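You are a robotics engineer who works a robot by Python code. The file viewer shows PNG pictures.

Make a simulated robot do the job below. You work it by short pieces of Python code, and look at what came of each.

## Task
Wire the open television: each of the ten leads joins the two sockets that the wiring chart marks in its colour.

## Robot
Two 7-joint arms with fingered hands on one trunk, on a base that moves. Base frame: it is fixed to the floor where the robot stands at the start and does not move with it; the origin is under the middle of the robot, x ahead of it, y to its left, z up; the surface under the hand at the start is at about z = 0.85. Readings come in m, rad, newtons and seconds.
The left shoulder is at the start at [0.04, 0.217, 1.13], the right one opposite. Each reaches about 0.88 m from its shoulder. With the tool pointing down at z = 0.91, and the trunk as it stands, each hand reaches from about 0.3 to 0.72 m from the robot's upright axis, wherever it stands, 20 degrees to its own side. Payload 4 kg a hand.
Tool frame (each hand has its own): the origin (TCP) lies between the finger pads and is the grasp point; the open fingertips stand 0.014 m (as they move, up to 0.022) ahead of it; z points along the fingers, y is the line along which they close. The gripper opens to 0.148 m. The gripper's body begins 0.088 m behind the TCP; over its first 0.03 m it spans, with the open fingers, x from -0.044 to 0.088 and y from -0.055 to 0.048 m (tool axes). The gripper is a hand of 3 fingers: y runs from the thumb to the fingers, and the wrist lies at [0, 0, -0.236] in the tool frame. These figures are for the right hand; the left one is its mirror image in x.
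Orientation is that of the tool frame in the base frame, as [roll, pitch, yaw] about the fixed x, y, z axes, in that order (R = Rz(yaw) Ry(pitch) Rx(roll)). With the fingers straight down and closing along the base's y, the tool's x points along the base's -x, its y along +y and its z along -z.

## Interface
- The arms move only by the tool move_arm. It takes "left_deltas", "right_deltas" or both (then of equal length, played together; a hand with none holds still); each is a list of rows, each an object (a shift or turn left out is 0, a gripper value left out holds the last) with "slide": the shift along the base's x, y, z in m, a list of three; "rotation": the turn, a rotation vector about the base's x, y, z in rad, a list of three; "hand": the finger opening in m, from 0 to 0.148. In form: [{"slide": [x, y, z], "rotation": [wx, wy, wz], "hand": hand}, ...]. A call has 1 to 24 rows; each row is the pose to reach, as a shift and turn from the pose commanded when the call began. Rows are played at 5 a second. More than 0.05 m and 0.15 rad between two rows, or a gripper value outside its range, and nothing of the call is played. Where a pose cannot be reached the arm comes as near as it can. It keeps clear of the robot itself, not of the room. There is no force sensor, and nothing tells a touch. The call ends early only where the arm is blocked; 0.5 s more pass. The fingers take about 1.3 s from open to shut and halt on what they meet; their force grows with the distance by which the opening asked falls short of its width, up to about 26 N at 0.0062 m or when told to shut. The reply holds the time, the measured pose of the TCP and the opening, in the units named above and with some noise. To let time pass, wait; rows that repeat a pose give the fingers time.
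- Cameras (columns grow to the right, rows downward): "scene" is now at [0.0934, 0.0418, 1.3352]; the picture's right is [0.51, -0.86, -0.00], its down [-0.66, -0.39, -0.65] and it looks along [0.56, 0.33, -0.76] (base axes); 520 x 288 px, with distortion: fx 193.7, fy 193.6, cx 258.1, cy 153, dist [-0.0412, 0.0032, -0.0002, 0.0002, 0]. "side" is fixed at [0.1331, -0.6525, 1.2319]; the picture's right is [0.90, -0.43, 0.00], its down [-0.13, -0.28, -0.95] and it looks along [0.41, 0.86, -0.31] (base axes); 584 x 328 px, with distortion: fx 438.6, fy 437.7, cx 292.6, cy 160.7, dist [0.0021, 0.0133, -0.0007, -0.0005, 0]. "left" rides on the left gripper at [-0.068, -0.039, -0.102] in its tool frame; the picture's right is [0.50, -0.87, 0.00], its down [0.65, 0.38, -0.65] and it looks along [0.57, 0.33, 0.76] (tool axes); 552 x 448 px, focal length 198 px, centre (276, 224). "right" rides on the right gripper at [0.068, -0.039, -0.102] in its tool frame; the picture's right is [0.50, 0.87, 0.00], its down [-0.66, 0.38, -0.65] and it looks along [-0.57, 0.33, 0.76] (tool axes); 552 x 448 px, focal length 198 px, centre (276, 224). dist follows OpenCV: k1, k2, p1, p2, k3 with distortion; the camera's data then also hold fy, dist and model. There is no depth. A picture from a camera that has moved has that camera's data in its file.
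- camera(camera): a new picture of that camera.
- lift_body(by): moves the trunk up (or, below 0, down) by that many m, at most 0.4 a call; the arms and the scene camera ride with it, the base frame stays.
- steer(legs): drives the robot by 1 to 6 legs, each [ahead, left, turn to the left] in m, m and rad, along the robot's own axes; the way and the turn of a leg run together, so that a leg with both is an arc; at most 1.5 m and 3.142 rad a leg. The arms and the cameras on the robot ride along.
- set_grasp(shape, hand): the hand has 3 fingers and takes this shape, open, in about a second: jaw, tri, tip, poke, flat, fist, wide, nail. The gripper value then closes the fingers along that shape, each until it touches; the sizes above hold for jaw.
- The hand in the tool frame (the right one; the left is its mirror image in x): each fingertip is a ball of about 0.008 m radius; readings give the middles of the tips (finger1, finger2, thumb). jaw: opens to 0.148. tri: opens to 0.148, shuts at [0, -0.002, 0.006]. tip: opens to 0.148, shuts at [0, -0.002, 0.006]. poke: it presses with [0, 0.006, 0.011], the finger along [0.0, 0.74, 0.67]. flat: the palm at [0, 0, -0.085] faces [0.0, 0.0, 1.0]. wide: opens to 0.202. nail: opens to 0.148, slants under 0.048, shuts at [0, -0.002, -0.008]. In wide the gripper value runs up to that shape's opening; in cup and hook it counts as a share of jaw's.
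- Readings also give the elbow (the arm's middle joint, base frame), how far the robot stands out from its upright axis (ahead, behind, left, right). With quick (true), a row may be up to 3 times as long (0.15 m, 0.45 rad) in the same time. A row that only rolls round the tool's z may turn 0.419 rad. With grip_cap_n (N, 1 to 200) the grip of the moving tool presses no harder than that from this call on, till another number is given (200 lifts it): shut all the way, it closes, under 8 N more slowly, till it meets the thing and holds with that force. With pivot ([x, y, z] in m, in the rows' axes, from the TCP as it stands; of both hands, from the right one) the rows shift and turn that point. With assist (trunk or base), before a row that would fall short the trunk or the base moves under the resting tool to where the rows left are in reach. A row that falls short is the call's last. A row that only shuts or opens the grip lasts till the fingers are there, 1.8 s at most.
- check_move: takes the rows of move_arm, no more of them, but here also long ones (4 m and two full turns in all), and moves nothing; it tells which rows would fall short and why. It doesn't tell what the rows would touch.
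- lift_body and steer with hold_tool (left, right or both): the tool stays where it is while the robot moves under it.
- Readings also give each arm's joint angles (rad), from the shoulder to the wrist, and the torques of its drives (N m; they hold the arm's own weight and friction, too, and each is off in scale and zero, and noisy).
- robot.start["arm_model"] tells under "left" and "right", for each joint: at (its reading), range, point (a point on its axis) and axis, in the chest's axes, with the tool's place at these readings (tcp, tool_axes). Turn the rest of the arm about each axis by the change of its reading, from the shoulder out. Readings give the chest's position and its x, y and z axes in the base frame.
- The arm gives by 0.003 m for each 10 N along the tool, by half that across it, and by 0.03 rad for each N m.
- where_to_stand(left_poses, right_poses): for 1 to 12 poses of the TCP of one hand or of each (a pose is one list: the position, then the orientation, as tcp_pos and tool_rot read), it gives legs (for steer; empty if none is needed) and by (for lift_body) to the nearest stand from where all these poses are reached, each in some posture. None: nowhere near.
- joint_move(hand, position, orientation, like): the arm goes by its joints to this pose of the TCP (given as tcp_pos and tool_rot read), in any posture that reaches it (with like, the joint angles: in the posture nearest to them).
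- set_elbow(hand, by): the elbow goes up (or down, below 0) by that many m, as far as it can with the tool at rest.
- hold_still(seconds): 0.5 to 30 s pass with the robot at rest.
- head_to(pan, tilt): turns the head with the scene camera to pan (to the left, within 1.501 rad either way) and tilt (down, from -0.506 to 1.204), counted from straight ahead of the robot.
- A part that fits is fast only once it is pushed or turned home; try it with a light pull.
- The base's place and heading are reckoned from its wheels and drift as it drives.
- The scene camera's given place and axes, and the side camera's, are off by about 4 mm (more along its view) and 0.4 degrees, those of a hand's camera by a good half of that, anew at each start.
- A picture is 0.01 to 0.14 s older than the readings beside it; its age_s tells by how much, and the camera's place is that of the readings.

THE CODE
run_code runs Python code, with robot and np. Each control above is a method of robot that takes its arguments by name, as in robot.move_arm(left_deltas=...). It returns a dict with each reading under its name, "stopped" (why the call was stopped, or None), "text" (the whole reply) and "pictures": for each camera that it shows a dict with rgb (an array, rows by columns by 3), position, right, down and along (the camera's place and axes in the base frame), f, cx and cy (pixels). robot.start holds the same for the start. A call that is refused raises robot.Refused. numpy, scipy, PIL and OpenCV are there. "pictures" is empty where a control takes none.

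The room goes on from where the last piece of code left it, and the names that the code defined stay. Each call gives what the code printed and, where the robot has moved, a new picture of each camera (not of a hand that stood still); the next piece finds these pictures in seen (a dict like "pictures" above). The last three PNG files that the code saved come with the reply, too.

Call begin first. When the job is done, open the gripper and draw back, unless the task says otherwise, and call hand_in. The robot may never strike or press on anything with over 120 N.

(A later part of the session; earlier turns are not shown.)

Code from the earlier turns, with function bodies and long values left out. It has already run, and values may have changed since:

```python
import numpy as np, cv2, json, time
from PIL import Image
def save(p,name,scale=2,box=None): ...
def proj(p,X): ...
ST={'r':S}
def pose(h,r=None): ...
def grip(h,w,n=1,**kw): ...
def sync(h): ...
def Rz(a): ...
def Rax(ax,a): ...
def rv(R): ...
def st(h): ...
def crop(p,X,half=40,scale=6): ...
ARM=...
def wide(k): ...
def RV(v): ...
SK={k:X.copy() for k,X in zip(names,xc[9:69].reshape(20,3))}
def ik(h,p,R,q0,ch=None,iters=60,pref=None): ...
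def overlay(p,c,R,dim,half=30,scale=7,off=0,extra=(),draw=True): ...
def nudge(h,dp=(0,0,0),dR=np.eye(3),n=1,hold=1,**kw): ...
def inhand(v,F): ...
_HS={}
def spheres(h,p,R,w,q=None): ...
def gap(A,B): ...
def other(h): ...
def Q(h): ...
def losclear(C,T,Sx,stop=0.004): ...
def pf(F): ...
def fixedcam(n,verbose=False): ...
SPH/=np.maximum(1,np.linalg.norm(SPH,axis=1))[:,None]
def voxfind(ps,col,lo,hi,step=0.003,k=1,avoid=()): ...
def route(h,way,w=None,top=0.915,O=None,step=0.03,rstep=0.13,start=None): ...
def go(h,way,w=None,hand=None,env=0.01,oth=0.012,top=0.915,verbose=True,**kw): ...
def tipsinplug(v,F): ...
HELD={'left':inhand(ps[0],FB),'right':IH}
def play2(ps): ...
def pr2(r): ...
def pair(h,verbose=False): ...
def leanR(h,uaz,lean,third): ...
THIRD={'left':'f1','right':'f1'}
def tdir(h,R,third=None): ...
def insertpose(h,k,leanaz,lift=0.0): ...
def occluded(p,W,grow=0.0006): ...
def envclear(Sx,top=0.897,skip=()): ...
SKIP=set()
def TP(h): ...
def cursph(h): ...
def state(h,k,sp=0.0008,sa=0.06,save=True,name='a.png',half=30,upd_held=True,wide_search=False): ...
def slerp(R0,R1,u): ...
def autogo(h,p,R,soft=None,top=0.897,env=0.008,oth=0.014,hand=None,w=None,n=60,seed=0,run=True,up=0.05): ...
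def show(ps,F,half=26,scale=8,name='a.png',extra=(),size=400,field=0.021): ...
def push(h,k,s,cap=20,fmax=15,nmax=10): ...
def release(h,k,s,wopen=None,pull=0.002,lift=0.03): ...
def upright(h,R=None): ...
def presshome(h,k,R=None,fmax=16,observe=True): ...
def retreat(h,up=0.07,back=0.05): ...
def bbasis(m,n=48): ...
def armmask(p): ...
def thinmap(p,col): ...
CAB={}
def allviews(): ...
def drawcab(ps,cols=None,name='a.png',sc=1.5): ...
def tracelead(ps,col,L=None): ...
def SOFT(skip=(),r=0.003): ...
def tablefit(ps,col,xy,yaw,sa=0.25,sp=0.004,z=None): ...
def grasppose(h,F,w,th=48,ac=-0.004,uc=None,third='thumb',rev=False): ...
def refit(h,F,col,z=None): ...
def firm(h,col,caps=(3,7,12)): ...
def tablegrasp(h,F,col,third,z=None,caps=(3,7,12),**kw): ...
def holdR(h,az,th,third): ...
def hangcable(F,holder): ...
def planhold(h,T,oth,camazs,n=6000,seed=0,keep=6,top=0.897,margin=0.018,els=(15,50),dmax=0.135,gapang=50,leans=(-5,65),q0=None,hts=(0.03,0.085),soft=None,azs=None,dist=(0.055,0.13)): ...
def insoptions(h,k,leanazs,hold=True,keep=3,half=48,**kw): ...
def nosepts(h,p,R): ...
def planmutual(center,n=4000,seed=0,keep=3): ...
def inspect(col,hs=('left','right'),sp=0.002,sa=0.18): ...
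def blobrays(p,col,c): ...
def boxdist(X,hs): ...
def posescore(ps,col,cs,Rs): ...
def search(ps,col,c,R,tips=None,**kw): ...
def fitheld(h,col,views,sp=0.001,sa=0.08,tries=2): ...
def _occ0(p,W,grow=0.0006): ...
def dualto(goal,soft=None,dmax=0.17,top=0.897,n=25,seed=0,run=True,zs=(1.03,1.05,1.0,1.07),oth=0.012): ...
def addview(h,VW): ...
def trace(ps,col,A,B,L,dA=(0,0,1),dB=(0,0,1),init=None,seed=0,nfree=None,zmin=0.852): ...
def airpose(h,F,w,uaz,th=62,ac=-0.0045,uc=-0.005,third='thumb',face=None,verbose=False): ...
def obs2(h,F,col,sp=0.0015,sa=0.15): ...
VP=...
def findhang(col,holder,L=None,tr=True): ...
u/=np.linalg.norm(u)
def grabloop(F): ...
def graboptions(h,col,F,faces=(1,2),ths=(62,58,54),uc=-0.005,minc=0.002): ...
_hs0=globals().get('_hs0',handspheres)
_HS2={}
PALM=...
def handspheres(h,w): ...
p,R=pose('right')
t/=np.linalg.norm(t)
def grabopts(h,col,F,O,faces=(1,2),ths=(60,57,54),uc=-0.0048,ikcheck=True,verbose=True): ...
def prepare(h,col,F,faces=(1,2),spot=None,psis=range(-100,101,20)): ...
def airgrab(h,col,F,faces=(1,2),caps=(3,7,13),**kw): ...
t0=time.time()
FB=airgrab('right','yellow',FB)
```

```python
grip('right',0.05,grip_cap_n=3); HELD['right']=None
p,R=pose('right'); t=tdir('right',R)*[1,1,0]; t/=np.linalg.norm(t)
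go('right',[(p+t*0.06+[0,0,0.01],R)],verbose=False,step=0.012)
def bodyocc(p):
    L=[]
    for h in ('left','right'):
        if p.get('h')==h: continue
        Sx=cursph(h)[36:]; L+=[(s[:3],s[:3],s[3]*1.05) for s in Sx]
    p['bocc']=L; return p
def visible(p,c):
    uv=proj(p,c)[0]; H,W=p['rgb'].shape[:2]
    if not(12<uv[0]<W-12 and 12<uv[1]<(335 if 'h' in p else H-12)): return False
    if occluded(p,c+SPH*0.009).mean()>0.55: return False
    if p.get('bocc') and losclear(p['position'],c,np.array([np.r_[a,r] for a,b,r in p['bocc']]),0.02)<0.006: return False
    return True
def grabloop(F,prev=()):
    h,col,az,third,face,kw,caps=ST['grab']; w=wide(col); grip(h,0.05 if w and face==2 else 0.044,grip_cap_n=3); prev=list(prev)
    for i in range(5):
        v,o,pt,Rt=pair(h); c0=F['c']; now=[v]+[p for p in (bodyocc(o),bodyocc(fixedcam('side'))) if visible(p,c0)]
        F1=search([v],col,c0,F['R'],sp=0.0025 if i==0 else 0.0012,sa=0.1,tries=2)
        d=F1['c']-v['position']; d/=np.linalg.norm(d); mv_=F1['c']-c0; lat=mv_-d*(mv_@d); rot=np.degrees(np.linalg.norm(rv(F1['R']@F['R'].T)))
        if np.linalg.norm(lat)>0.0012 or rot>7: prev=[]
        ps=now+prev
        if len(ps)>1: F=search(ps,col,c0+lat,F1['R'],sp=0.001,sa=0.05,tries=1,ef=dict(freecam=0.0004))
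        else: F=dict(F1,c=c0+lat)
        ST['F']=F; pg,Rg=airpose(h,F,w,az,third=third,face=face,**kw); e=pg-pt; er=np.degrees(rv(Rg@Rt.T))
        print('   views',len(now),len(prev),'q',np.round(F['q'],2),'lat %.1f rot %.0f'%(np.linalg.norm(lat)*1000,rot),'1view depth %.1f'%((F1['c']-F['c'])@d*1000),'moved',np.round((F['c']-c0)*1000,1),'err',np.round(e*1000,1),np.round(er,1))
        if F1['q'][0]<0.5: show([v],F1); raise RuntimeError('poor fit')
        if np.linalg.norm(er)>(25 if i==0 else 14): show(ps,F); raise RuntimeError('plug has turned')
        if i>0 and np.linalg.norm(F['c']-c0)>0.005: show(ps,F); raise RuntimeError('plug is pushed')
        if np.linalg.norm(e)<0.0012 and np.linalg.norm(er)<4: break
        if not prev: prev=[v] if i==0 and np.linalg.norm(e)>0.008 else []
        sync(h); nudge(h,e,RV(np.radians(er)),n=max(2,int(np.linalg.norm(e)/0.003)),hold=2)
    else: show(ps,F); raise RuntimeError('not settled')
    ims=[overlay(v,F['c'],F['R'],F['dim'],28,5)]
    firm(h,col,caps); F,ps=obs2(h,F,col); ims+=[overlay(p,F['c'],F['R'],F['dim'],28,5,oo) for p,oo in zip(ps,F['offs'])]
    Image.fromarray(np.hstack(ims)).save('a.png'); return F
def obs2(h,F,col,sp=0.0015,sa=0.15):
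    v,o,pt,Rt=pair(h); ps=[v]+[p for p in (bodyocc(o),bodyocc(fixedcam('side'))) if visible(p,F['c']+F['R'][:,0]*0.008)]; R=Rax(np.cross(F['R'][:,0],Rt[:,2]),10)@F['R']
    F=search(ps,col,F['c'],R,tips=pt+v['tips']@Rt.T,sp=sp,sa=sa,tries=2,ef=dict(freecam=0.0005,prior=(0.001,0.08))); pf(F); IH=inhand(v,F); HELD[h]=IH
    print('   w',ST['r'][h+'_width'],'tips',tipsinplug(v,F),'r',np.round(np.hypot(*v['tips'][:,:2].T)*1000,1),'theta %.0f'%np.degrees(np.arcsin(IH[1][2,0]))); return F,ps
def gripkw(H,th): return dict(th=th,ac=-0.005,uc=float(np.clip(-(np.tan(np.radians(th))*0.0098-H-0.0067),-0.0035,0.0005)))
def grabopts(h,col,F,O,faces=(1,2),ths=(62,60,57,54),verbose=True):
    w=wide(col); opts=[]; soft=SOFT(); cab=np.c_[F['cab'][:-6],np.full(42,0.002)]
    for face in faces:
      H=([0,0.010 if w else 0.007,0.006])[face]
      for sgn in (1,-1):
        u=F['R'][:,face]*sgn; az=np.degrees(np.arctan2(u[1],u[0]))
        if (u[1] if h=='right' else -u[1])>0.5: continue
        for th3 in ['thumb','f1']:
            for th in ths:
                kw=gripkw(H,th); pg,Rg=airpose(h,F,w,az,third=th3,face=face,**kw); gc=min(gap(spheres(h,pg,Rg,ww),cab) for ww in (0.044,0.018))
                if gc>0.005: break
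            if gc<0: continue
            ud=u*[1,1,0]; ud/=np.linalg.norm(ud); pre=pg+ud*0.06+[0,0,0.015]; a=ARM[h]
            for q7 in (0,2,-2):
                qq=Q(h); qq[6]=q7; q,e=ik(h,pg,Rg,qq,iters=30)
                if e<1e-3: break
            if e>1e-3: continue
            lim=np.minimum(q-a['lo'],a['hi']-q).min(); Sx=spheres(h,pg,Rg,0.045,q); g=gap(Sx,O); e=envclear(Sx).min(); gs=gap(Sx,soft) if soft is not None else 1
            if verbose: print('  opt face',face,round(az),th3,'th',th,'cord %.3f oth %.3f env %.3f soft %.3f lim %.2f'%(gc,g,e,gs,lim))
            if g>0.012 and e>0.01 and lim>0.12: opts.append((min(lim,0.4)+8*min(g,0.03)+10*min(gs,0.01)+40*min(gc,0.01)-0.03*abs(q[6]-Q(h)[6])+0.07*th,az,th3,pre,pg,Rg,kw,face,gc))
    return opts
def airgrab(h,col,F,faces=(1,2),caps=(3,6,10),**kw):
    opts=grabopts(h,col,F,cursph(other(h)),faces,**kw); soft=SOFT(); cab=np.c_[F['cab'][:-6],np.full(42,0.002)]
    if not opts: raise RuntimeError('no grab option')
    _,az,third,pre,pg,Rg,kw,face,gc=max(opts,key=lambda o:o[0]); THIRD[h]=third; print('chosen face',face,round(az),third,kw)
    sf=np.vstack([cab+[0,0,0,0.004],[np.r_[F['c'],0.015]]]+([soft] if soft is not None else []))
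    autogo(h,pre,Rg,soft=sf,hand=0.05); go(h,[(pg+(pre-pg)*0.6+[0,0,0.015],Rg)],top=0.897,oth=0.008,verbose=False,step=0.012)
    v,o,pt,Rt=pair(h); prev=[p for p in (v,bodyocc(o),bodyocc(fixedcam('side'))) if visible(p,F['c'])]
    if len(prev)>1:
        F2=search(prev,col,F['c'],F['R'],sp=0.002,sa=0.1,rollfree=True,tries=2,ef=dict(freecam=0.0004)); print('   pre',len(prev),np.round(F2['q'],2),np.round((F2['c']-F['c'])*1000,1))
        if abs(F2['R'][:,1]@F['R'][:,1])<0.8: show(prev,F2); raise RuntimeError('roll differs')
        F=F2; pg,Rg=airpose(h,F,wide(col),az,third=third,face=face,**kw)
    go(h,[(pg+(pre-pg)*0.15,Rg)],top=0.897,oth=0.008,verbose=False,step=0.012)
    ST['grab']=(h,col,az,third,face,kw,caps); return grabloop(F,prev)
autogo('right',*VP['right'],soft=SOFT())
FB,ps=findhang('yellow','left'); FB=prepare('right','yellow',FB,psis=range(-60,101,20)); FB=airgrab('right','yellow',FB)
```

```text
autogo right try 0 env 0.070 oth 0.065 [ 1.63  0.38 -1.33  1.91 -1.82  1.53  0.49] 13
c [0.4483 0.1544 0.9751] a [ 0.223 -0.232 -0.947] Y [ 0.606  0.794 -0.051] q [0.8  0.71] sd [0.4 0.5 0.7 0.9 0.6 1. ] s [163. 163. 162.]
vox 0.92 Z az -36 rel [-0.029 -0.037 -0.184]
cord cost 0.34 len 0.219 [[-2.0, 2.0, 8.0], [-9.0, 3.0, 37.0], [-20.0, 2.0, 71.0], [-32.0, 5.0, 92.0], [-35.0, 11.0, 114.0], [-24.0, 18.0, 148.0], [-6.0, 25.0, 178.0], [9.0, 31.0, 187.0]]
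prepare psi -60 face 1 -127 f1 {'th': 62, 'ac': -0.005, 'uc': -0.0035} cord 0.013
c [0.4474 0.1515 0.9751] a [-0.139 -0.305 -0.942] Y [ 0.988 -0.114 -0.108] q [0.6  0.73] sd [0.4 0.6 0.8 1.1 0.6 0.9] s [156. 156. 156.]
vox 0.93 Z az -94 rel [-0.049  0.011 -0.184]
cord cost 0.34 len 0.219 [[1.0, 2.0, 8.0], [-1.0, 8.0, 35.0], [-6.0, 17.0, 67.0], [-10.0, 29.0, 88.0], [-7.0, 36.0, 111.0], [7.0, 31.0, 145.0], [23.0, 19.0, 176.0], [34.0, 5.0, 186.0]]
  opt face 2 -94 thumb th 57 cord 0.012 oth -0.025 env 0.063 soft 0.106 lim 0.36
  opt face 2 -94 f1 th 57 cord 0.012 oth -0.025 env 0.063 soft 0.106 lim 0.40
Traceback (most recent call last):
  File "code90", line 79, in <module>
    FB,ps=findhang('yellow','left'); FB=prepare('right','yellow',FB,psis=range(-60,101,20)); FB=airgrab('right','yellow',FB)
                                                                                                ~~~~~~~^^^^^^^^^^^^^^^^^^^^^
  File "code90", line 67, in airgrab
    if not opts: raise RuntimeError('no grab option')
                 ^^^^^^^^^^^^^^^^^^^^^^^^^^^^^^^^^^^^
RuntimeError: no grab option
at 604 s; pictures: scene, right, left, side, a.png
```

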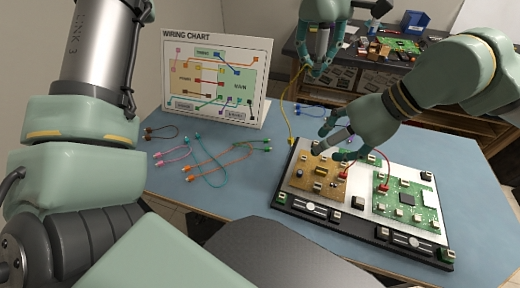

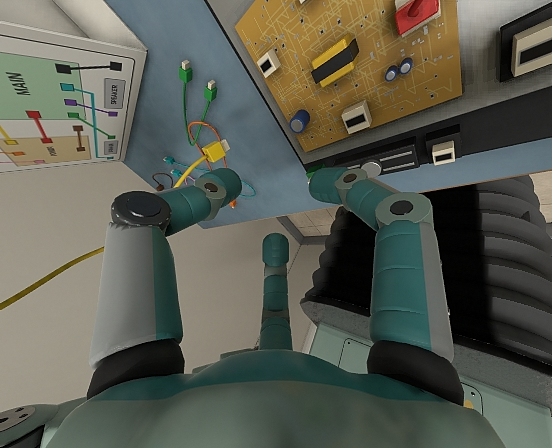

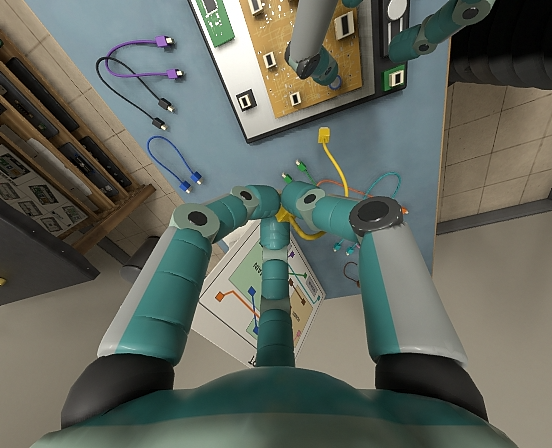

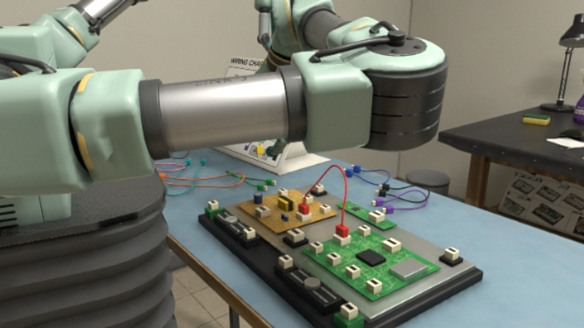

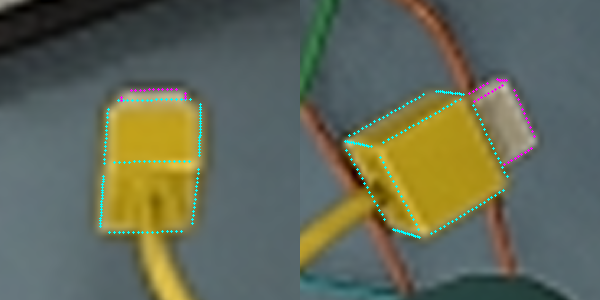

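```python
import inspect as _insp
ps=allviews(); st('left'); st('right')
```

```text
left tcp [0.4963 0.1408 1.159 ] z [ 0.0621 -0.0582 -0.9964] y [0.9386 0.3428 0.0385] w 0.0093 q [2.244, 0.51, -1.81, 1.529, -1.67, 1.981, -2.459] err [-0.5954 -2.5009 -0.2918]
right tcp [0.4209 0.0592 1.0306] z [-0.045   0.4909 -0.87  ] y [-0.8246 -0.5099 -0.2451] w 0.0501 q [1.632, 0.379, -1.325, 1.901, -1.819, 1.538, 0.48] err [ 0.9 -0.8  0.6]
at 604 s; pictures: scene, side
```

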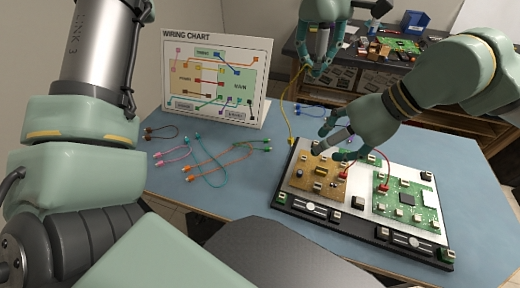

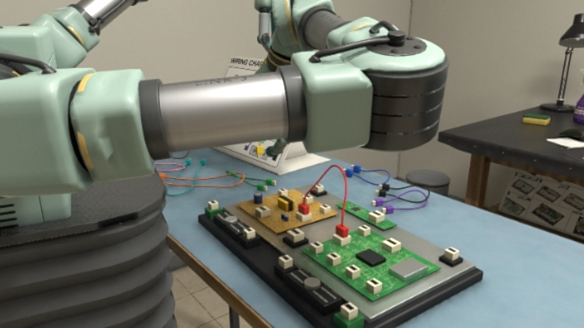

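```python
p,R=pose('left'); t=tdir('left',R); print('uaz',np.degrees(np.arctan2(t[1],t[0])))
go('left',[(np.array([0.45,0.185,1.159]),leanR('left',90,0,'f1'))],rstep=0.08,step=0.012)
FB,ps=findhang('yellow','left')
op=grabopts('right','yellow',FB,cursph('left'))
```

```text
uaz -40.01051445247085
route left ok True env 0.231 oth 0.059 lim 0.70 [ 2.26  0.63 -1.77  1.68 -1.74  2.15 -0.23] 29
c [0.4798 0.1432 0.9777] a [ 0.312  0.149 -0.938] Y [ 0.603 -0.794  0.074] q [0.66 0.87] sd [0.4 0.4 0.6 0.8 0.5 0.7] s [148. 149. 149.]
vox 0.88 Z az -141 rel [ 0.027 -0.044 -0.181]
cord cost 0.33 len 0.220 [[-2.0, -1.0, 8.0], [-6.0, -8.0, 36.0], [-10.0, -18.0, 71.0], [-18.0, -28.0, 97.0], [-24.0, -27.0, 122.0], [-27.0, -12.0, 154.0], [-27.0, 8.0, 179.0], [-28.0, 24.0, 186.0]]
  opt face 1 -53 thumb th 54 cord 0.003 oth 0.075 env 0.060 soft 0.041 lim 0.57
  opt face 2 -141 thumb th 62 cord 0.008 oth 0.077 env 0.051 soft 0.105 lim 0.20
at 614 s; pictures: scene, left, side, a.png
```

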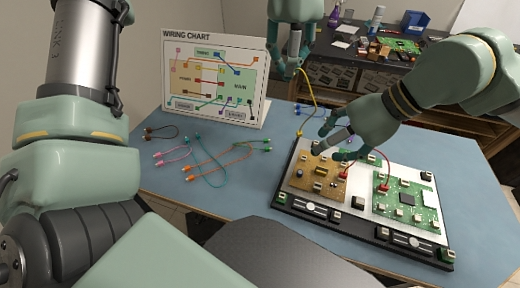

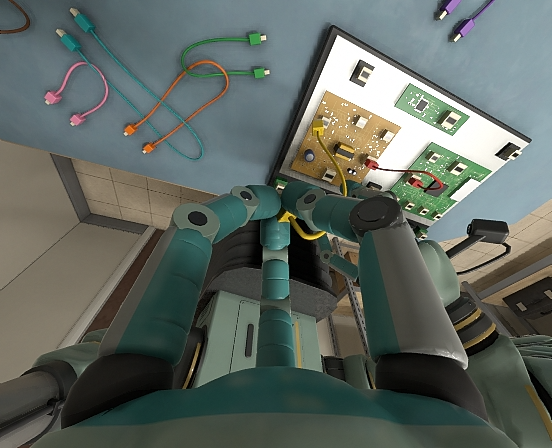

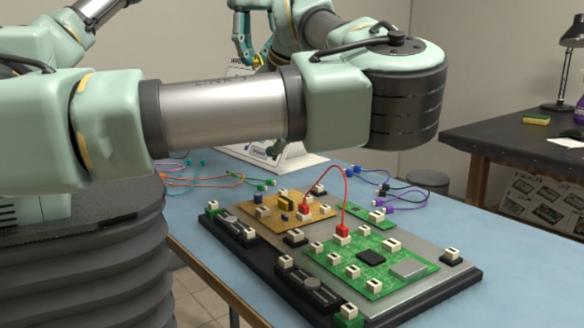

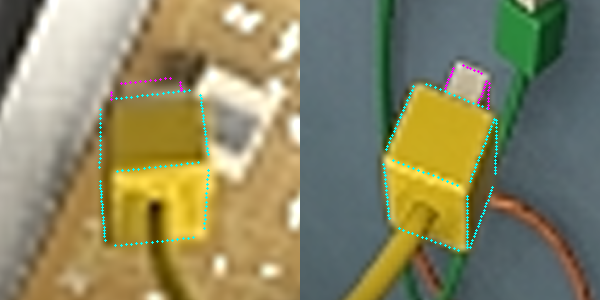

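```python
F=airgrab('right','yellow',FB,faces=(2,))
```

```text
opt face 2 -141 thumb th 62 cord 0.008 oth 0.077 env 0.051 soft 0.105 lim 0.20
chosen face 2 -141 thumb {'th': 62, 'ac': -0.005, 'uc': -0.0035}
autogo right try 0 env 0.061 oth 0.023 [ 2.21 -0.01 -2.1   2.31 -2.72  1.19 -1.41] 27
   pre 3 [0.78 0.61 0.4 ] [-0.1 -0.6  0.6]
   views 3 3 q [0.7  0.71 0.48 0.77 0.61 0.4 ] lat 0.4 rot 4 1view depth 3.0 moved [ 0.1 -0.  -0.1] err [ 7.1  4.4 -1. ] [0.2 0.2 0.3]
   views 3 3 q [0.7  0.75 0.41 0.77 0.6  0.41] lat 0.5 rot 2 1view depth 2.9 moved [-0.1 -0.1  0.1] err [ 0.3  0.3 -0.1] [-0.6 -0.2 -0.2]
   cap 3 w 0.0083 r [11.1 15.9  9.4] z [5.8 5.7 5.1]
   cap 6 w 0.0075 r [11.1 15.9  6.8] z [5.8 5.7 4.9]
   cap 10 w 0.0082 r [13.4 14.9  6.8] z [4.5 4.9 4.9]
c [0.4818 0.1422 0.9802] a [ 0.475  0.184 -0.86 ] Y [ 0.586 -0.796  0.153] q [0.82 0.64 0.56] sd [0.4 0.4 0.4 1.  1.  1.6] s [37. 37.]
   w 0.0085 tips [[-4.9, -13.0, -1.1], [-3.7, 11.3, -1.3], [0.4, -2.0, 12.0]] r [13.4 14.9  6.8] theta 71
at 631 s; pictures: scene, right, side, a.png
```

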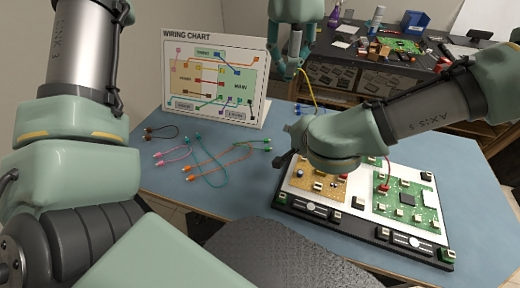

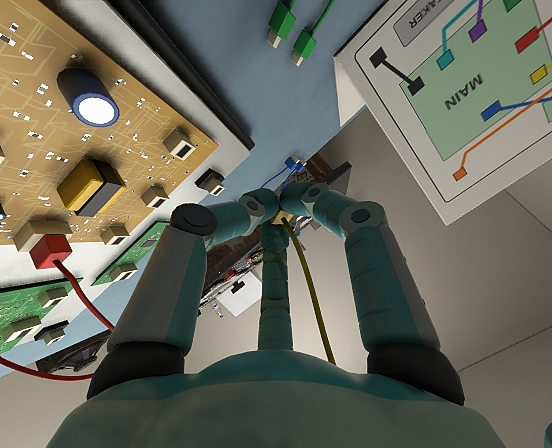

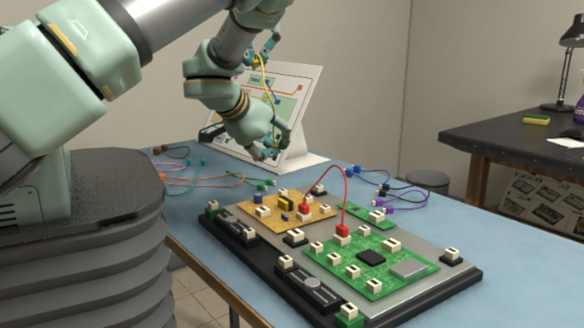

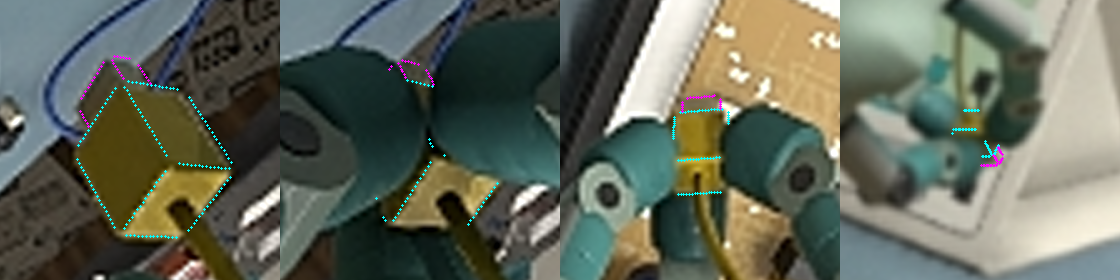

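```python
IO=insoptions('right','yellowB',[9,189])
for la in (99,-81):
    pI,RI,yd=insertpose('left','yellowA',la); SKIP.add('yellowA'); r=route('left',[(pI+[0,0,0.05],RI),(pI,RI)],TP('left'),top=0.89,O=np.array([[9,9,9,0.]])); SKIP.clear(); Sx=spheres('left',pI,RI,TP('left'),r['q']); print(la,r['ok'],envclear(Sx,0.89).min(),gap(Sx,SOFT()),np.round(r['q'],2))
```

```text
lean 9 env 0.0066 lim 0.53 soft 0.014 [ 1.76  0.18 -2.03  1.06 -1.65  1.94  0.02]
     0.154 [ 0.4072 -0.1192  0.9338] [ 1.72 -0.02 -1.64  1.76 -2.09  1.69  1.5 ] {'camaz': 150, 'el': 45, 'dist': 0.19, 'az': -172, 'uaz': -216, 'lean': 8, 'roll': 12, 'uv': [445.0, 95.0], 'pen': 0.0}
     0.154 [ 0.4297 -0.1491  0.933 ] [ 1.73 -0.08 -1.74  1.95 -2.56  1.67  1.84] {'camaz': 159, 'el': 40, 'dist': 0.183, 'az': -156, 'uaz': -204, 'lean': 32, 'roll': 24, 'uv': [360.0, 49.0], 'pen': 0.0}
     0.155 [ 0.4148 -0.1123  0.9329] [ 1.71  0.02 -1.64  1.81 -2.12  1.65  1.44] {'camaz': 145, 'el': 46, 'dist': 0.185, 'az': -175, 'uaz': -220, 'lean': 11, 'roll': 12, 'uv': [427.0, 94.0], 'pen': 0.0}
lean 189 env -0.0017 lim 0.22 soft -0.006 [ 2.09  0.37 -2.34  1.94 -1.87  0.9  -1.96]
     0.146 [0.5749 0.0142 0.9323] [ 1.73  0.09 -1.85  0.98 -1.68  1.81 -1.72] {'camaz': 31, 'el': 48, 'dist': 0.179, 'az': 71, 'uaz': 24, 'lean': 10, 'roll': 18, 'uv': [430.0, 66.0], 'pen': 0.0}
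     0.149 [0.5522 0.0166 0.9356] [ 1.72  0.17 -1.79  1.1  -1.65  1.8  -1.54] {'camaz': 40, 'el': 48, 'dist': 0.18, 'az': 82, 'uaz': 34, 'lean': 15, 'roll': 20, 'uv': [408.0, 56.0], 'pen': 0.0}
     0.155 [ 0.5266 -0.0007  0.93  ] [ 1.56  0.24 -1.64  1.   -1.45  1.84 -1.36] {'camaz': 47, 'el': 33, 'dist': 0.179, 'az': 95, 'uaz': 46, 'lean': 38, 'roll': 12, 'uv': [352.0, 80.0], 'pen': 0.0}
99 True 0.004819299044064957 0.006839807522535262 [ 1.46  0.54 -1.5   1.71 -1.82  1.27  0.37]
-81 True 0.004819299044064957 -0.024734469415742116 [ 1.63 -0.21 -1.81  1.   -2.51  2.47  2.96]
at 631 s; pictures: none, as the robot has not moved
```

```python
print(SK['redA'],SK['redB'],np.round(CAB['red'][::4],3))
IO2=insoptions('left','yellowA',[99],els=(15,40),keep=5)
IO=insoptions('right','yellowB',[9],els=(15,38),keep=5,half=60)
```

```text
[ 0.469  -0.0053  0.896 ] [ 0.4859 -0.11    0.896 ] [[ 0.469 -0.005  0.912]
 [ 0.473 -0.007  0.926]
 [ 0.481 -0.01   0.943]
 [ 0.492 -0.015  0.96 ]
 [ 0.502 -0.021  0.975]
 [ 0.509 -0.029  0.986]
 [ 0.513 -0.041  0.992]
 [ 0.513 -0.057  0.991]
 [ 0.509 -0.074  0.983]
 [ 0.503 -0.09   0.967]
 [ 0.494 -0.102  0.946]
 [ 0.488 -0.108  0.924]]
lean 99 env 0.0048 lim 0.80 soft 0.007 [ 1.46  0.54 -1.5   1.71 -1.82  1.27  0.37]
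     0.165 [ 0.5768 -0.0282  0.9323] [ 1.84  0.29 -2.46  1.11 -2.67 -1.23 -1.13] {'camaz': -88, 'el': 36, 'dist': 0.162, 'az': -28, 'uaz': -75, 'lean': 50, 'roll': 23, 'uv': [285.0, 108.0], 'pen': 0.0}
     0.165 [ 0.5662 -0.0431  0.9722] [ 1.9   0.51 -2.44  1.44 -2.5  -0.92 -1.77] {'camaz': -97, 'el': 29, 'dist': 0.178, 'az': -44, 'uaz': -90, 'lean': 64, 'roll': 0, 'uv': [251.0, 75.0], 'pen': 0.0}
     0.166 [ 0.5612 -0.0827  0.9613] [ 1.88  0.76 -2.31  1.8  -2.63 -0.32 -1.69] {'camaz': -112, 'el': 29, 'dist': 0.189, 'az': -63, 'uaz': -111, 'lean': 64, 'roll': 14, 'uv': [261.0, 56.0], 'pen': 0.0}
     0.166 [ 0.5716 -0.0564  0.9351] [ 1.86  0.52 -2.45  1.46 -2.54 -0.81 -1.41] {'camaz': -102, 'el': 28, 'dist': 0.171, 'az': -48, 'uaz': -94, 'lean': 61, 'roll': 23, 'uv': [275.0, 90.0], 'pen': 0.003}
     0.166 [ 0.5978 -0.0634  0.932 ] [ 1.8   0.4  -2.43  1.13 -2.64 -1.17 -1.24] {'camaz': -86, 'el': 26, 'dist': 0.185, 'az': -40, 'uaz': -84, 'lean': 55, 'roll': 18, 'uv': [313.0, 70.0], 'pen': 0.0}
lean 9 env 0.0066 lim 0.53 soft 0.014 [ 1.76  0.18 -2.03  1.06 -1.65  1.94  0.02]
     0.156 [ 0.4551 -0.1623  0.9316] [ 1.74 -0.18 -1.82  1.89 -2.76  1.8   2.06] {'camaz': 167, 'el': 37, 'dist': 0.176, 'az': -143, 'uaz': -193, 'lean': 41, 'roll': 22, 'uv': [329.0, 64.0], 'pen': 0.0}
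     0.161 [ 0.4212 -0.1463  0.9294] [ 1.74 -0.11 -1.77  2.   -2.65  1.74  1.99] {'camaz': 161, 'el': 35, 'dist': 0.195, 'az': -159, 'uaz': -200, 'lean': 35, 'roll': 22, 'uv': [370.0, 65.0], 'pen': 0.0}
     0.162 [ 0.4577 -0.1324  0.9328] [ 1.67  0.02 -1.75  2.03 -2.76  1.66  1.94] {'camaz': 147, 'el': 37, 'dist': 0.171, 'az': -159, 'uaz': -207, 'lean': 39, 'roll': 16, 'uv': [324.0, 94.0], 'pen': 0.0}
     0.162 [ 0.4114 -0.1247  0.9296] [ 1.68  0.03 -1.73  2.14 -2.66  1.65  1.95] {'camaz': 151, 'el': 32, 'dist': 0.198, 'az': -170, 'uaz': -213, 'lean': 34, 'roll': 13, 'uv': [384.0, 73.0], 'pen': 0.0}
     0.165 [ 0.4703 -0.1351  0.9306] [ 2.09 -0.25 -2.21  2.04 -2.68  1.25  2.6 ] {'camaz': 149, 'el': 36, 'dist': 0.165, 'az': -153, 'uaz': -200, 'lean': 48, 'roll': 24, 'uv': [295.0, 101.0], 'pen': 0.0}
at 631 s; pictures: none, as the robot has not moved
```

```python
pI,RI,V=IO[9]
r=dualto({'right':(pI+[0,0,0.008],RI),'left':(V[0][1],V[0][2])},SOFT(),dmax=0.19,zs=(1.05,1.07,1.09,1.03))
s=state('right','yellowB',sp=0.0012,sa=0.08,wide_search=True)
```

```text
route2 True None {'left': np.float64(0.016), 'right': np.float64(0.006)} oth -0.066 dist 0.178 {'left': [1.77, -0.19, -1.84, 1.89, -2.72, 1.76, 2.1], 'right': [1.85, 0.13, -2.22, 1.06, -1.43, 1.83, 0.0]}
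Traceback (most recent call last):
  File "code102", line 3, in <module>
    r=dualto({'right':(pI+[0,0,0.008],RI),'left':(V[0][1],V[0][2])},SOFT(),dmax=0.19,zs=(1.05,1.07,1.09,1.03))
  File "code79", line 30, in dualto
    if best is None: pr2(last); raise RuntimeError('no dual route')
                                ^^^^^^^^^^^^^^^^^^^^^^^^^^^^^^^^^^^
RuntimeError: no dual route
at 631 s; pictures: none, as the robot has not moved
```

```python
M=planmutual(np.array([0.46,0.03,1.07]))
for m in M: print(round(m[0],3),m[1]); pr2(m[3])
play2(M[0][3]['ps']); inspect('yellow',sp=0.0012,sa=0.1)
```

```text
218 mutual candidates
0.283 {'left': array([0.4549, 0.0828, 1.0752]), 'right': array([ 0.4651, -0.0228,  1.0648])}
route2 True None {'left': np.float64(0.158), 'right': np.float64(0.072)} oth 0.043 dist 0.166 {'left': [1.92, 0.56, -1.59, 1.68, -1.57, 1.83, -0.8], 'right': [2.42, 0.52, -2.32, 2.15, -1.39, 0.41, -2.56]}
0.297 {'left': array([0.4668, 0.0802, 1.07  ]), 'right': array([ 0.4532, -0.0202,  1.07  ])}
route2 True None {'left': np.float64(0.152), 'right': np.float64(0.07)} oth 0.031 dist 0.168 {'left': [1.95, 0.47, -1.67, 1.56, -1.58, 1.92, -1.19], 'right': [2.37, 0.45, -2.11, 2.08, -1.45, 0.86, -2.52]}
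0.297 {'left': array([0.4742, 0.0655, 1.0669]), 'right': array([ 0.4458, -0.0055,  1.0731])}
route2 True None {'left': np.float64(0.147), 'right': np.float64(0.069)} oth 0.021 dist 0.169 {'left': [1.88, 0.36, -1.73, 1.23, -1.47, 2.15, -1.74], 'right': [2.35, 0.4, -2.01, 2.3, -2.09, 1.03, -1.62]}
left q [0.58 0.62] [137, 50] [138. 139. 139.] tips [[1.6, 12.8, 1.4], [-2.9, 2.5, -11.6], [-4.0, 2.0, 11.8]] theta 59 moved [-0.2 -0.2  0.2] [ 1.1  1.  -0.1]
right q [0.61 0.65] [127, 51] [151. 151. 150.] tips [[-3.1, -13.4, 0.1], [-4.4, 10.6, -1.7], [-0.7, -1.9, 11.1]] theta 75 moved [-0.4 -0.1  0.2] [ 0.4  4.1 -3.2]
at 635 s; pictures: scene, right, left, side, a.png
```

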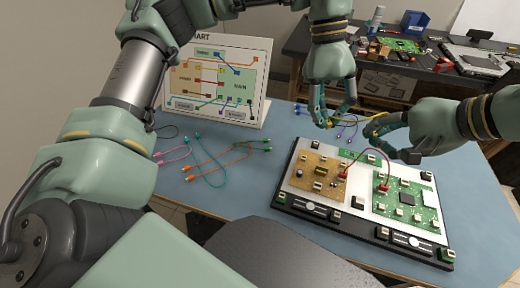

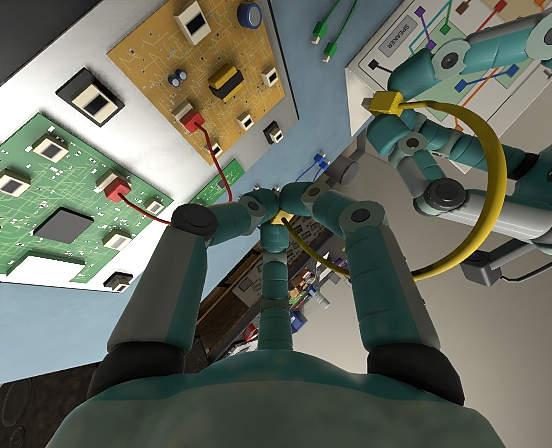

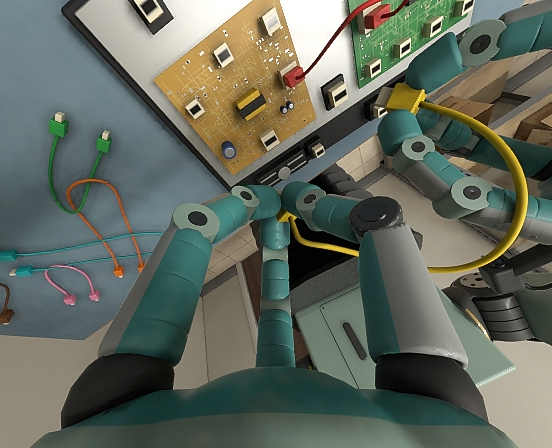

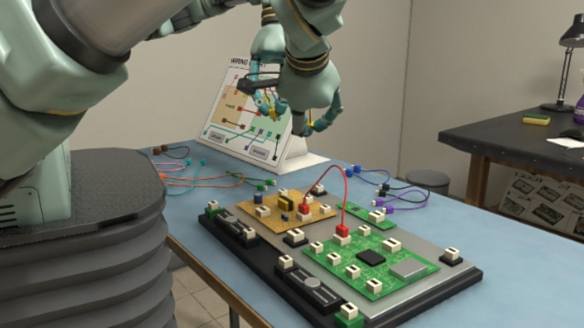

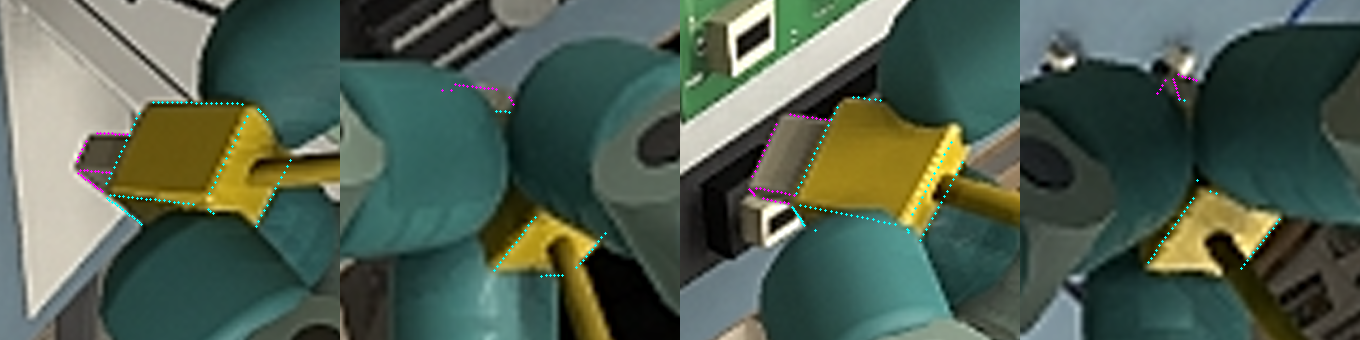

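```python
IO=insoptions('right','yellowB',[9],els=(15,38),keep=4,half=60)
pI,RI,V=IO[9]
for c in V:
    try:
        r=dualto({'right':(pI+[0,0,0.008],RI),'left':(c[1],c[2])},SOFT(),dmax=0.17,zs=(1.05,1.07,1.06,1.03),run=False); break
    except RuntimeError as e: print(e)
else: raise RuntimeError('none')
print(c[4])
```

```text
lean 9 env 0.0077 lim 0.03 soft 0.009 [ 1.99  0.08 -2.53  1.19 -0.99  1.48  0.01]
     0.159 [ 0.4567 -0.1643  0.9316] [ 2.03 -0.3  -2.05  1.87 -2.43  1.39  2.44] {'camaz': 168, 'el': 37, 'dist': 0.176, 'az': -142, 'uaz': -191, 'lean': 41, 'roll': 22, 'uv': [329.0, 64.0], 'pen': 0.0}
     0.162 [ 0.4231 -0.1567  0.9375] [ 2.09 -0.25 -2.05  2.04 -2.48  1.29  2.52] {'camaz': 164, 'el': 34, 'dist': 0.196, 'az': -154, 'uaz': -202, 'lean': 41, 'roll': 19, 'uv': [352.0, 42.0], 'pen': 0.0}
     0.163 [ 0.4223 -0.1492  0.9294] [ 1.7  -0.11 -1.73  1.99 -2.69  1.83  1.94] {'camaz': 163, 'el': 35, 'dist': 0.195, 'az': -157, 'uaz': -198, 'lean': 35, 'roll': 22, 'uv': [370.0, 65.0], 'pen': 0.0}
     0.164 [ 0.412  -0.1278  0.9296] [ 1.66  0.02 -1.69  2.13 -2.69  1.72  1.92] {'camaz': 152, 'el': 32, 'dist': 0.198, 'az': -168, 'uaz': -212, 'lean': 34, 'roll': 13, 'uv': [384.0, 73.0], 'pen': 0.0}
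route2 True None {'left': np.float64(0.016), 'right': np.float64(0.008)} oth -0.056 dist 0.178 {'left': [1.77, -0.2, -1.84, 1.87, -2.72, 1.78, 2.11], 'right': [2.0, 0.09, -2.51, 1.19, -1.02, 1.51, 0.01]}
no dual route
route2 True None {'left': np.float64(0.022), 'right': np.float64(0.008)} oth 0.018 dist 0.170 {'left': [1.73, -0.12, -1.77, 2.04, -2.79, 1.81, 2.03], 'right': [2.01, 0.07, -2.55, 1.19, -0.97, 1.49, -0.01]}
soft -0.000 n 38
{'camaz': 164, 'el': 34, 'dist': 0.196, 'az': -154, 'uaz': -202, 'lean': 41, 'roll': 19, 'uv': [352.0, 42.0], 'pen': 0.0}
at 635 s; pictures: none, as the robot has not moved
```

```python
play2(r['ps'])
s=state('right','yellowB',sp=0.0012,sa=0.08,wide_search=True); st('right'); print(gap(cursph('left'),cursph('right')))
```

```text
tip [-0.  -1.6  1.1] tilt [-0.2  0.3] yaw 2.6 q [0.6  0.55] [125, 40] ref 5 5 slip [-0.2 -1.   0. ] [0.2 0.3 2.2] tz 24.1 F [-1.1  3.2 -5. ]
right tcp [ 0.5422 -0.1054  0.9201] z [-0.2528 -0.0243 -0.9672] y [-0.9577 -0.1356  0.2538] w 0.008 q [1.876, 0.213, -2.171, 1.192, -1.424, 1.702, 0.098] err [-0.1426 -1.984   1.0896]
0.05036952668713987
at 645 s; pictures: scene, right, left, side, a.png
```

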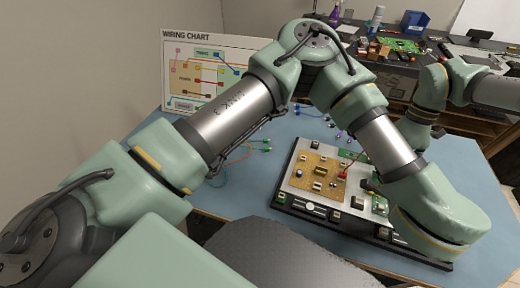

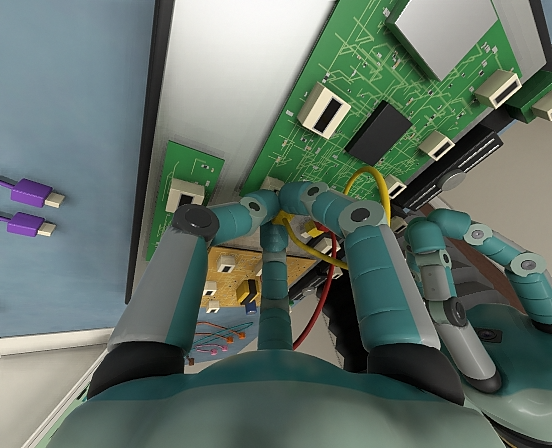

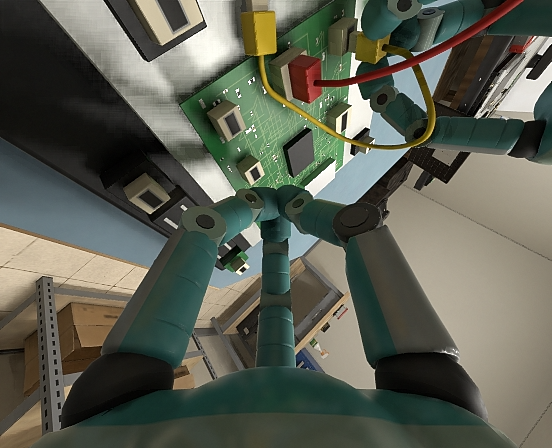

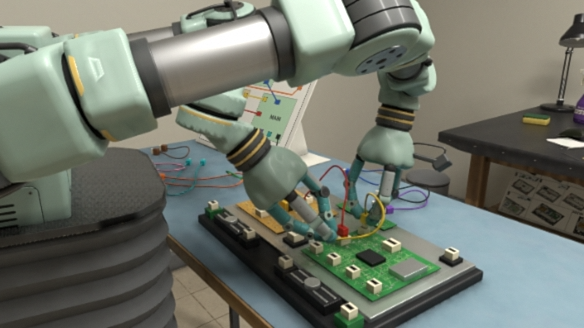

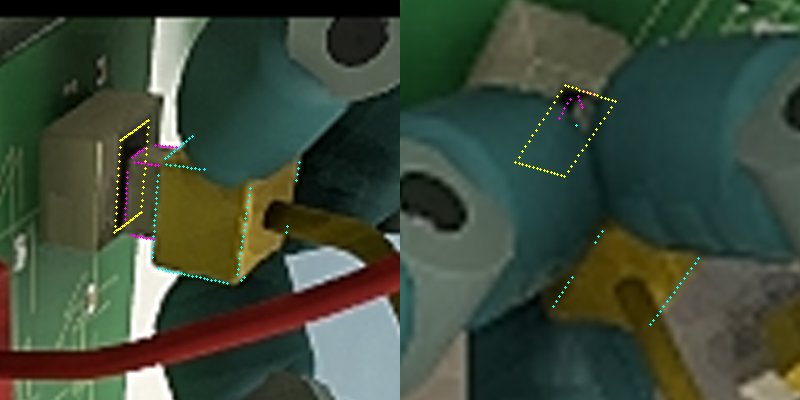

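```python
st('left'); HELD['left']=None
ps=allviews()
X=voxfind(ps,'yellow',np.array([0.40,-0.15,0.87]),np.array([0.5,0.0,0.95]),k=2,avoid=[(pose('right')[0],0.025)]); print(X)
Image.fromarray(np.hstack([crop(ps[0],X[0][0],45,5),crop(ps[1],X[0][0],45,5)])).save('a.png')
save(ps[3],'b.png',4,(280,170,420,280))
```

```text
left tcp [ 0.4262 -0.1559  0.9384] z [ 0.604  -0.2365 -0.7611] y [-0.776  -0.3924 -0.4939] w 0.0001 q [1.789, -0.133, -1.819, 2.035, -2.723, 1.714, 2.114] err [3.1016 0.8028 0.9173]
[(array([ 0.4656, -0.0836,  0.8887]), np.float32(0.673803)), (array([ 0.4428, -0.0792,  0.9202]), np.float32(0.5962821))]
at 646 s; pictures: scene, side, a.png, b.png
```

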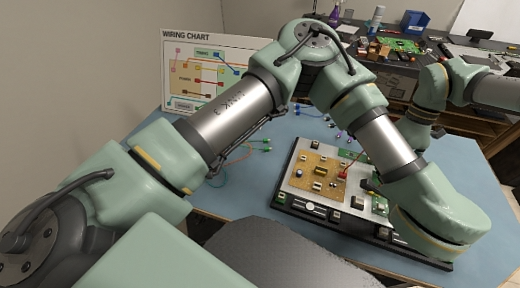

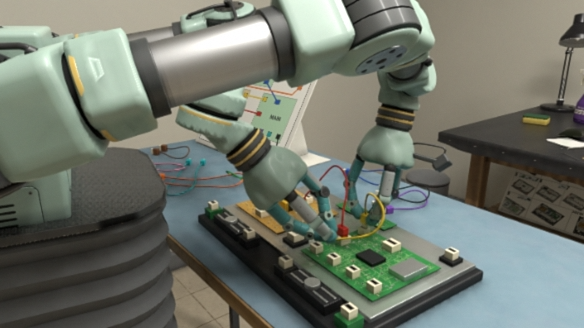

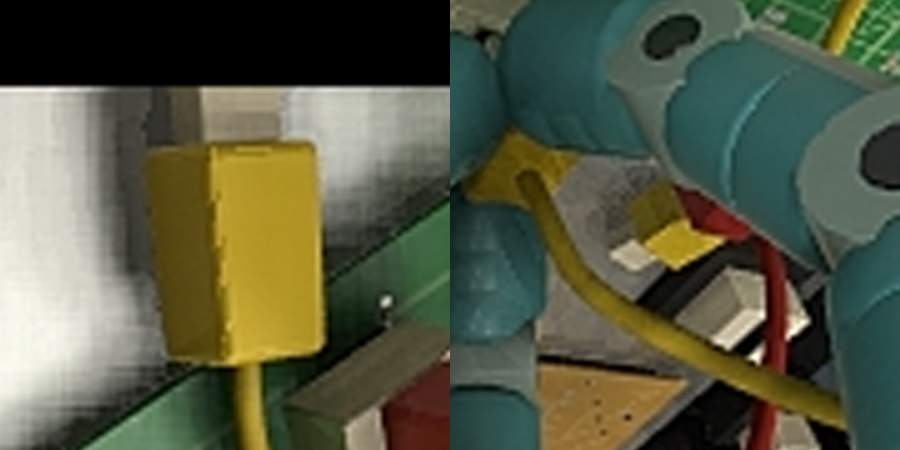

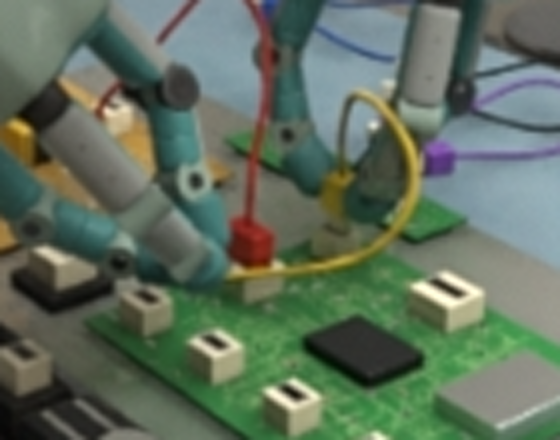

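```python
nudge('right',[0,0,0.008],n=2)
p,R=pose('left'); go('left',[(p+[-0.03,0,0.05],R),(p+[-0.04,0.02,0.12],R)],top=0.897,step=0.02)
autogo('left',VP['left'][0]+[0,0.08,0.02],VP['left'][1],soft=SOFT(),hand=0.05)
p,R=pose('right')
go('right',[(p+[0,-0.005,0.04],R),(np.array([0.50,-0.14,1.03]),R),(np.array([0.47,-0.13,1.10]),R),(np.array([0.46,-0.11,1.19]),leanR('right',-40,0,'thumb'))],top=0.897,env=0.005,step=0.012,rstep=0.08)
ps=allviews(); st('right')
```

```text
route left ok True env 0.042 oth 0.029 lim 0.33 [ 2.02 -0.07 -1.56  2.14 -2.47  1.84  2.02] 7
autogo left try 0 env 0.125 oth 0.078 [ 1.83  1.16 -1.54  1.89 -1.54  1.68 -0.19] 14
route right ok True env 0.028 oth 0.299 lim 0.46 [ 2.49  0.34 -2.11  1.5  -1.32  1.87  1.  ] 29
right tcp [ 0.4606 -0.1102  1.188 ] z [-0.0056  0.0021 -1.    ] y [-0.7628  0.6467  0.0056] w 0.008 q [2.484, 0.349, -2.103, 1.492, -1.325, 1.881, 0.997] err [ 0.6 -0.2 -2. ]
at 662 s; pictures: scene, right, left, side
```

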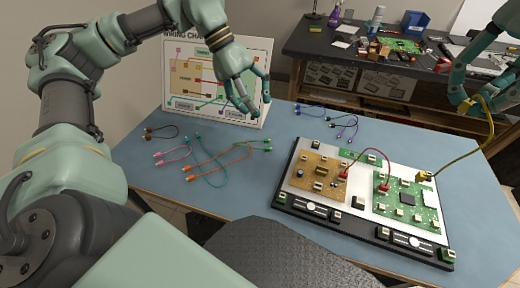

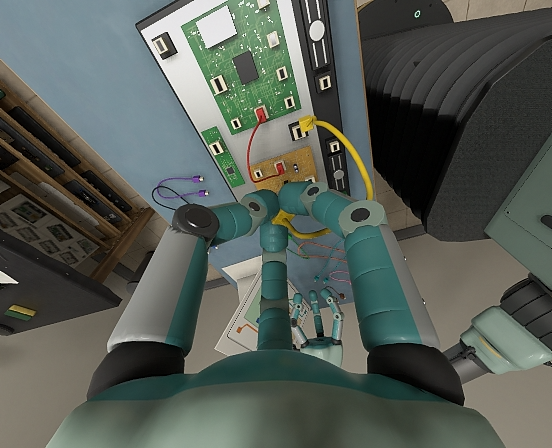

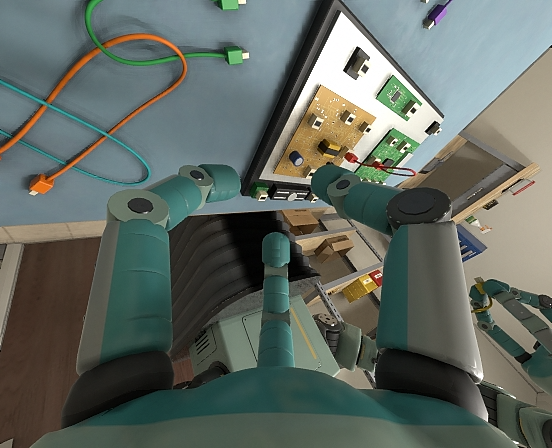

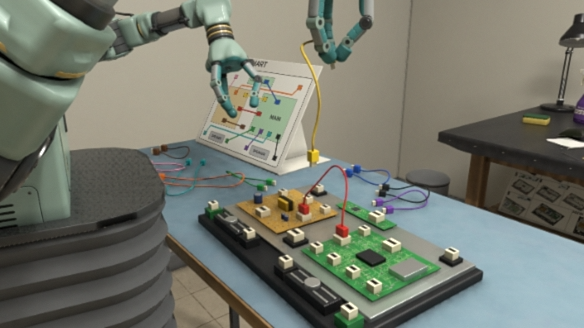

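```python
go('right',[(np.array([0.45,0.04,1.19]),leanR('right',-90,0,'thumb')),(np.array([0.45,0.07,1.155]),leanR('right',-90,0,'thumb'))],step=0.012,rstep=0.08)
go('left',[(VP['left'][0]+[0,0.03,0],VP['left'][1])])
FB,ps=findhang('yellow','right')
op=grabopts('left','yellow',FB,cursph('right'))
```

```text
route right ok True env 0.228 oth 0.158 lim 0.33 [ 2.42 -0.07 -2.06  1.27 -1.14  1.74  2.09] 17
route left ok True env 0.119 oth 0.118 lim 0.54 [ 1.76  1.08 -1.5   1.98 -1.57  1.56  0.01] 2
c [0.4208 0.092  1.01  ] a [-0.011 -0.009 -1.   ] Y [ 0.99   0.143 -0.012] q [0.64 0.72] sd [0.4 0.5 0.5 1.  0.9 1.5] s [101. 101. 100.]
vox 0.93 Z az -82 rel [-0.031  0.022 -0.147]
cord cost 0.30 len 0.222 [[0.0, 0.0, 8.0], [-7.0, -7.0, 40.0], [-19.0, -13.0, 83.0], [-23.0, -3.0, 120.0], [-16.0, 10.0, 146.0], [-1.0, 12.0, 161.0], [15.0, 4.0, 164.0], [28.0, -8.0, 158.0]]
  opt face 1 8 thumb th 60 cord 0.009 oth -0.015 env 0.089 soft 0.112 lim 0.76
  opt face 1 8 f1 th 60 cord 0.009 oth -0.015 env 0.089 soft 0.100 lim 0.74
  opt face 2 98 thumb th 62 cord 0.009 oth 0.032 env 0.090 soft 0.115 lim 0.38
  opt face 2 98 f1 th 62 cord 0.013 oth 0.025 env 0.090 soft 0.115 lim 0.38
at 668 s; pictures: scene, right, left, side, a.png
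```

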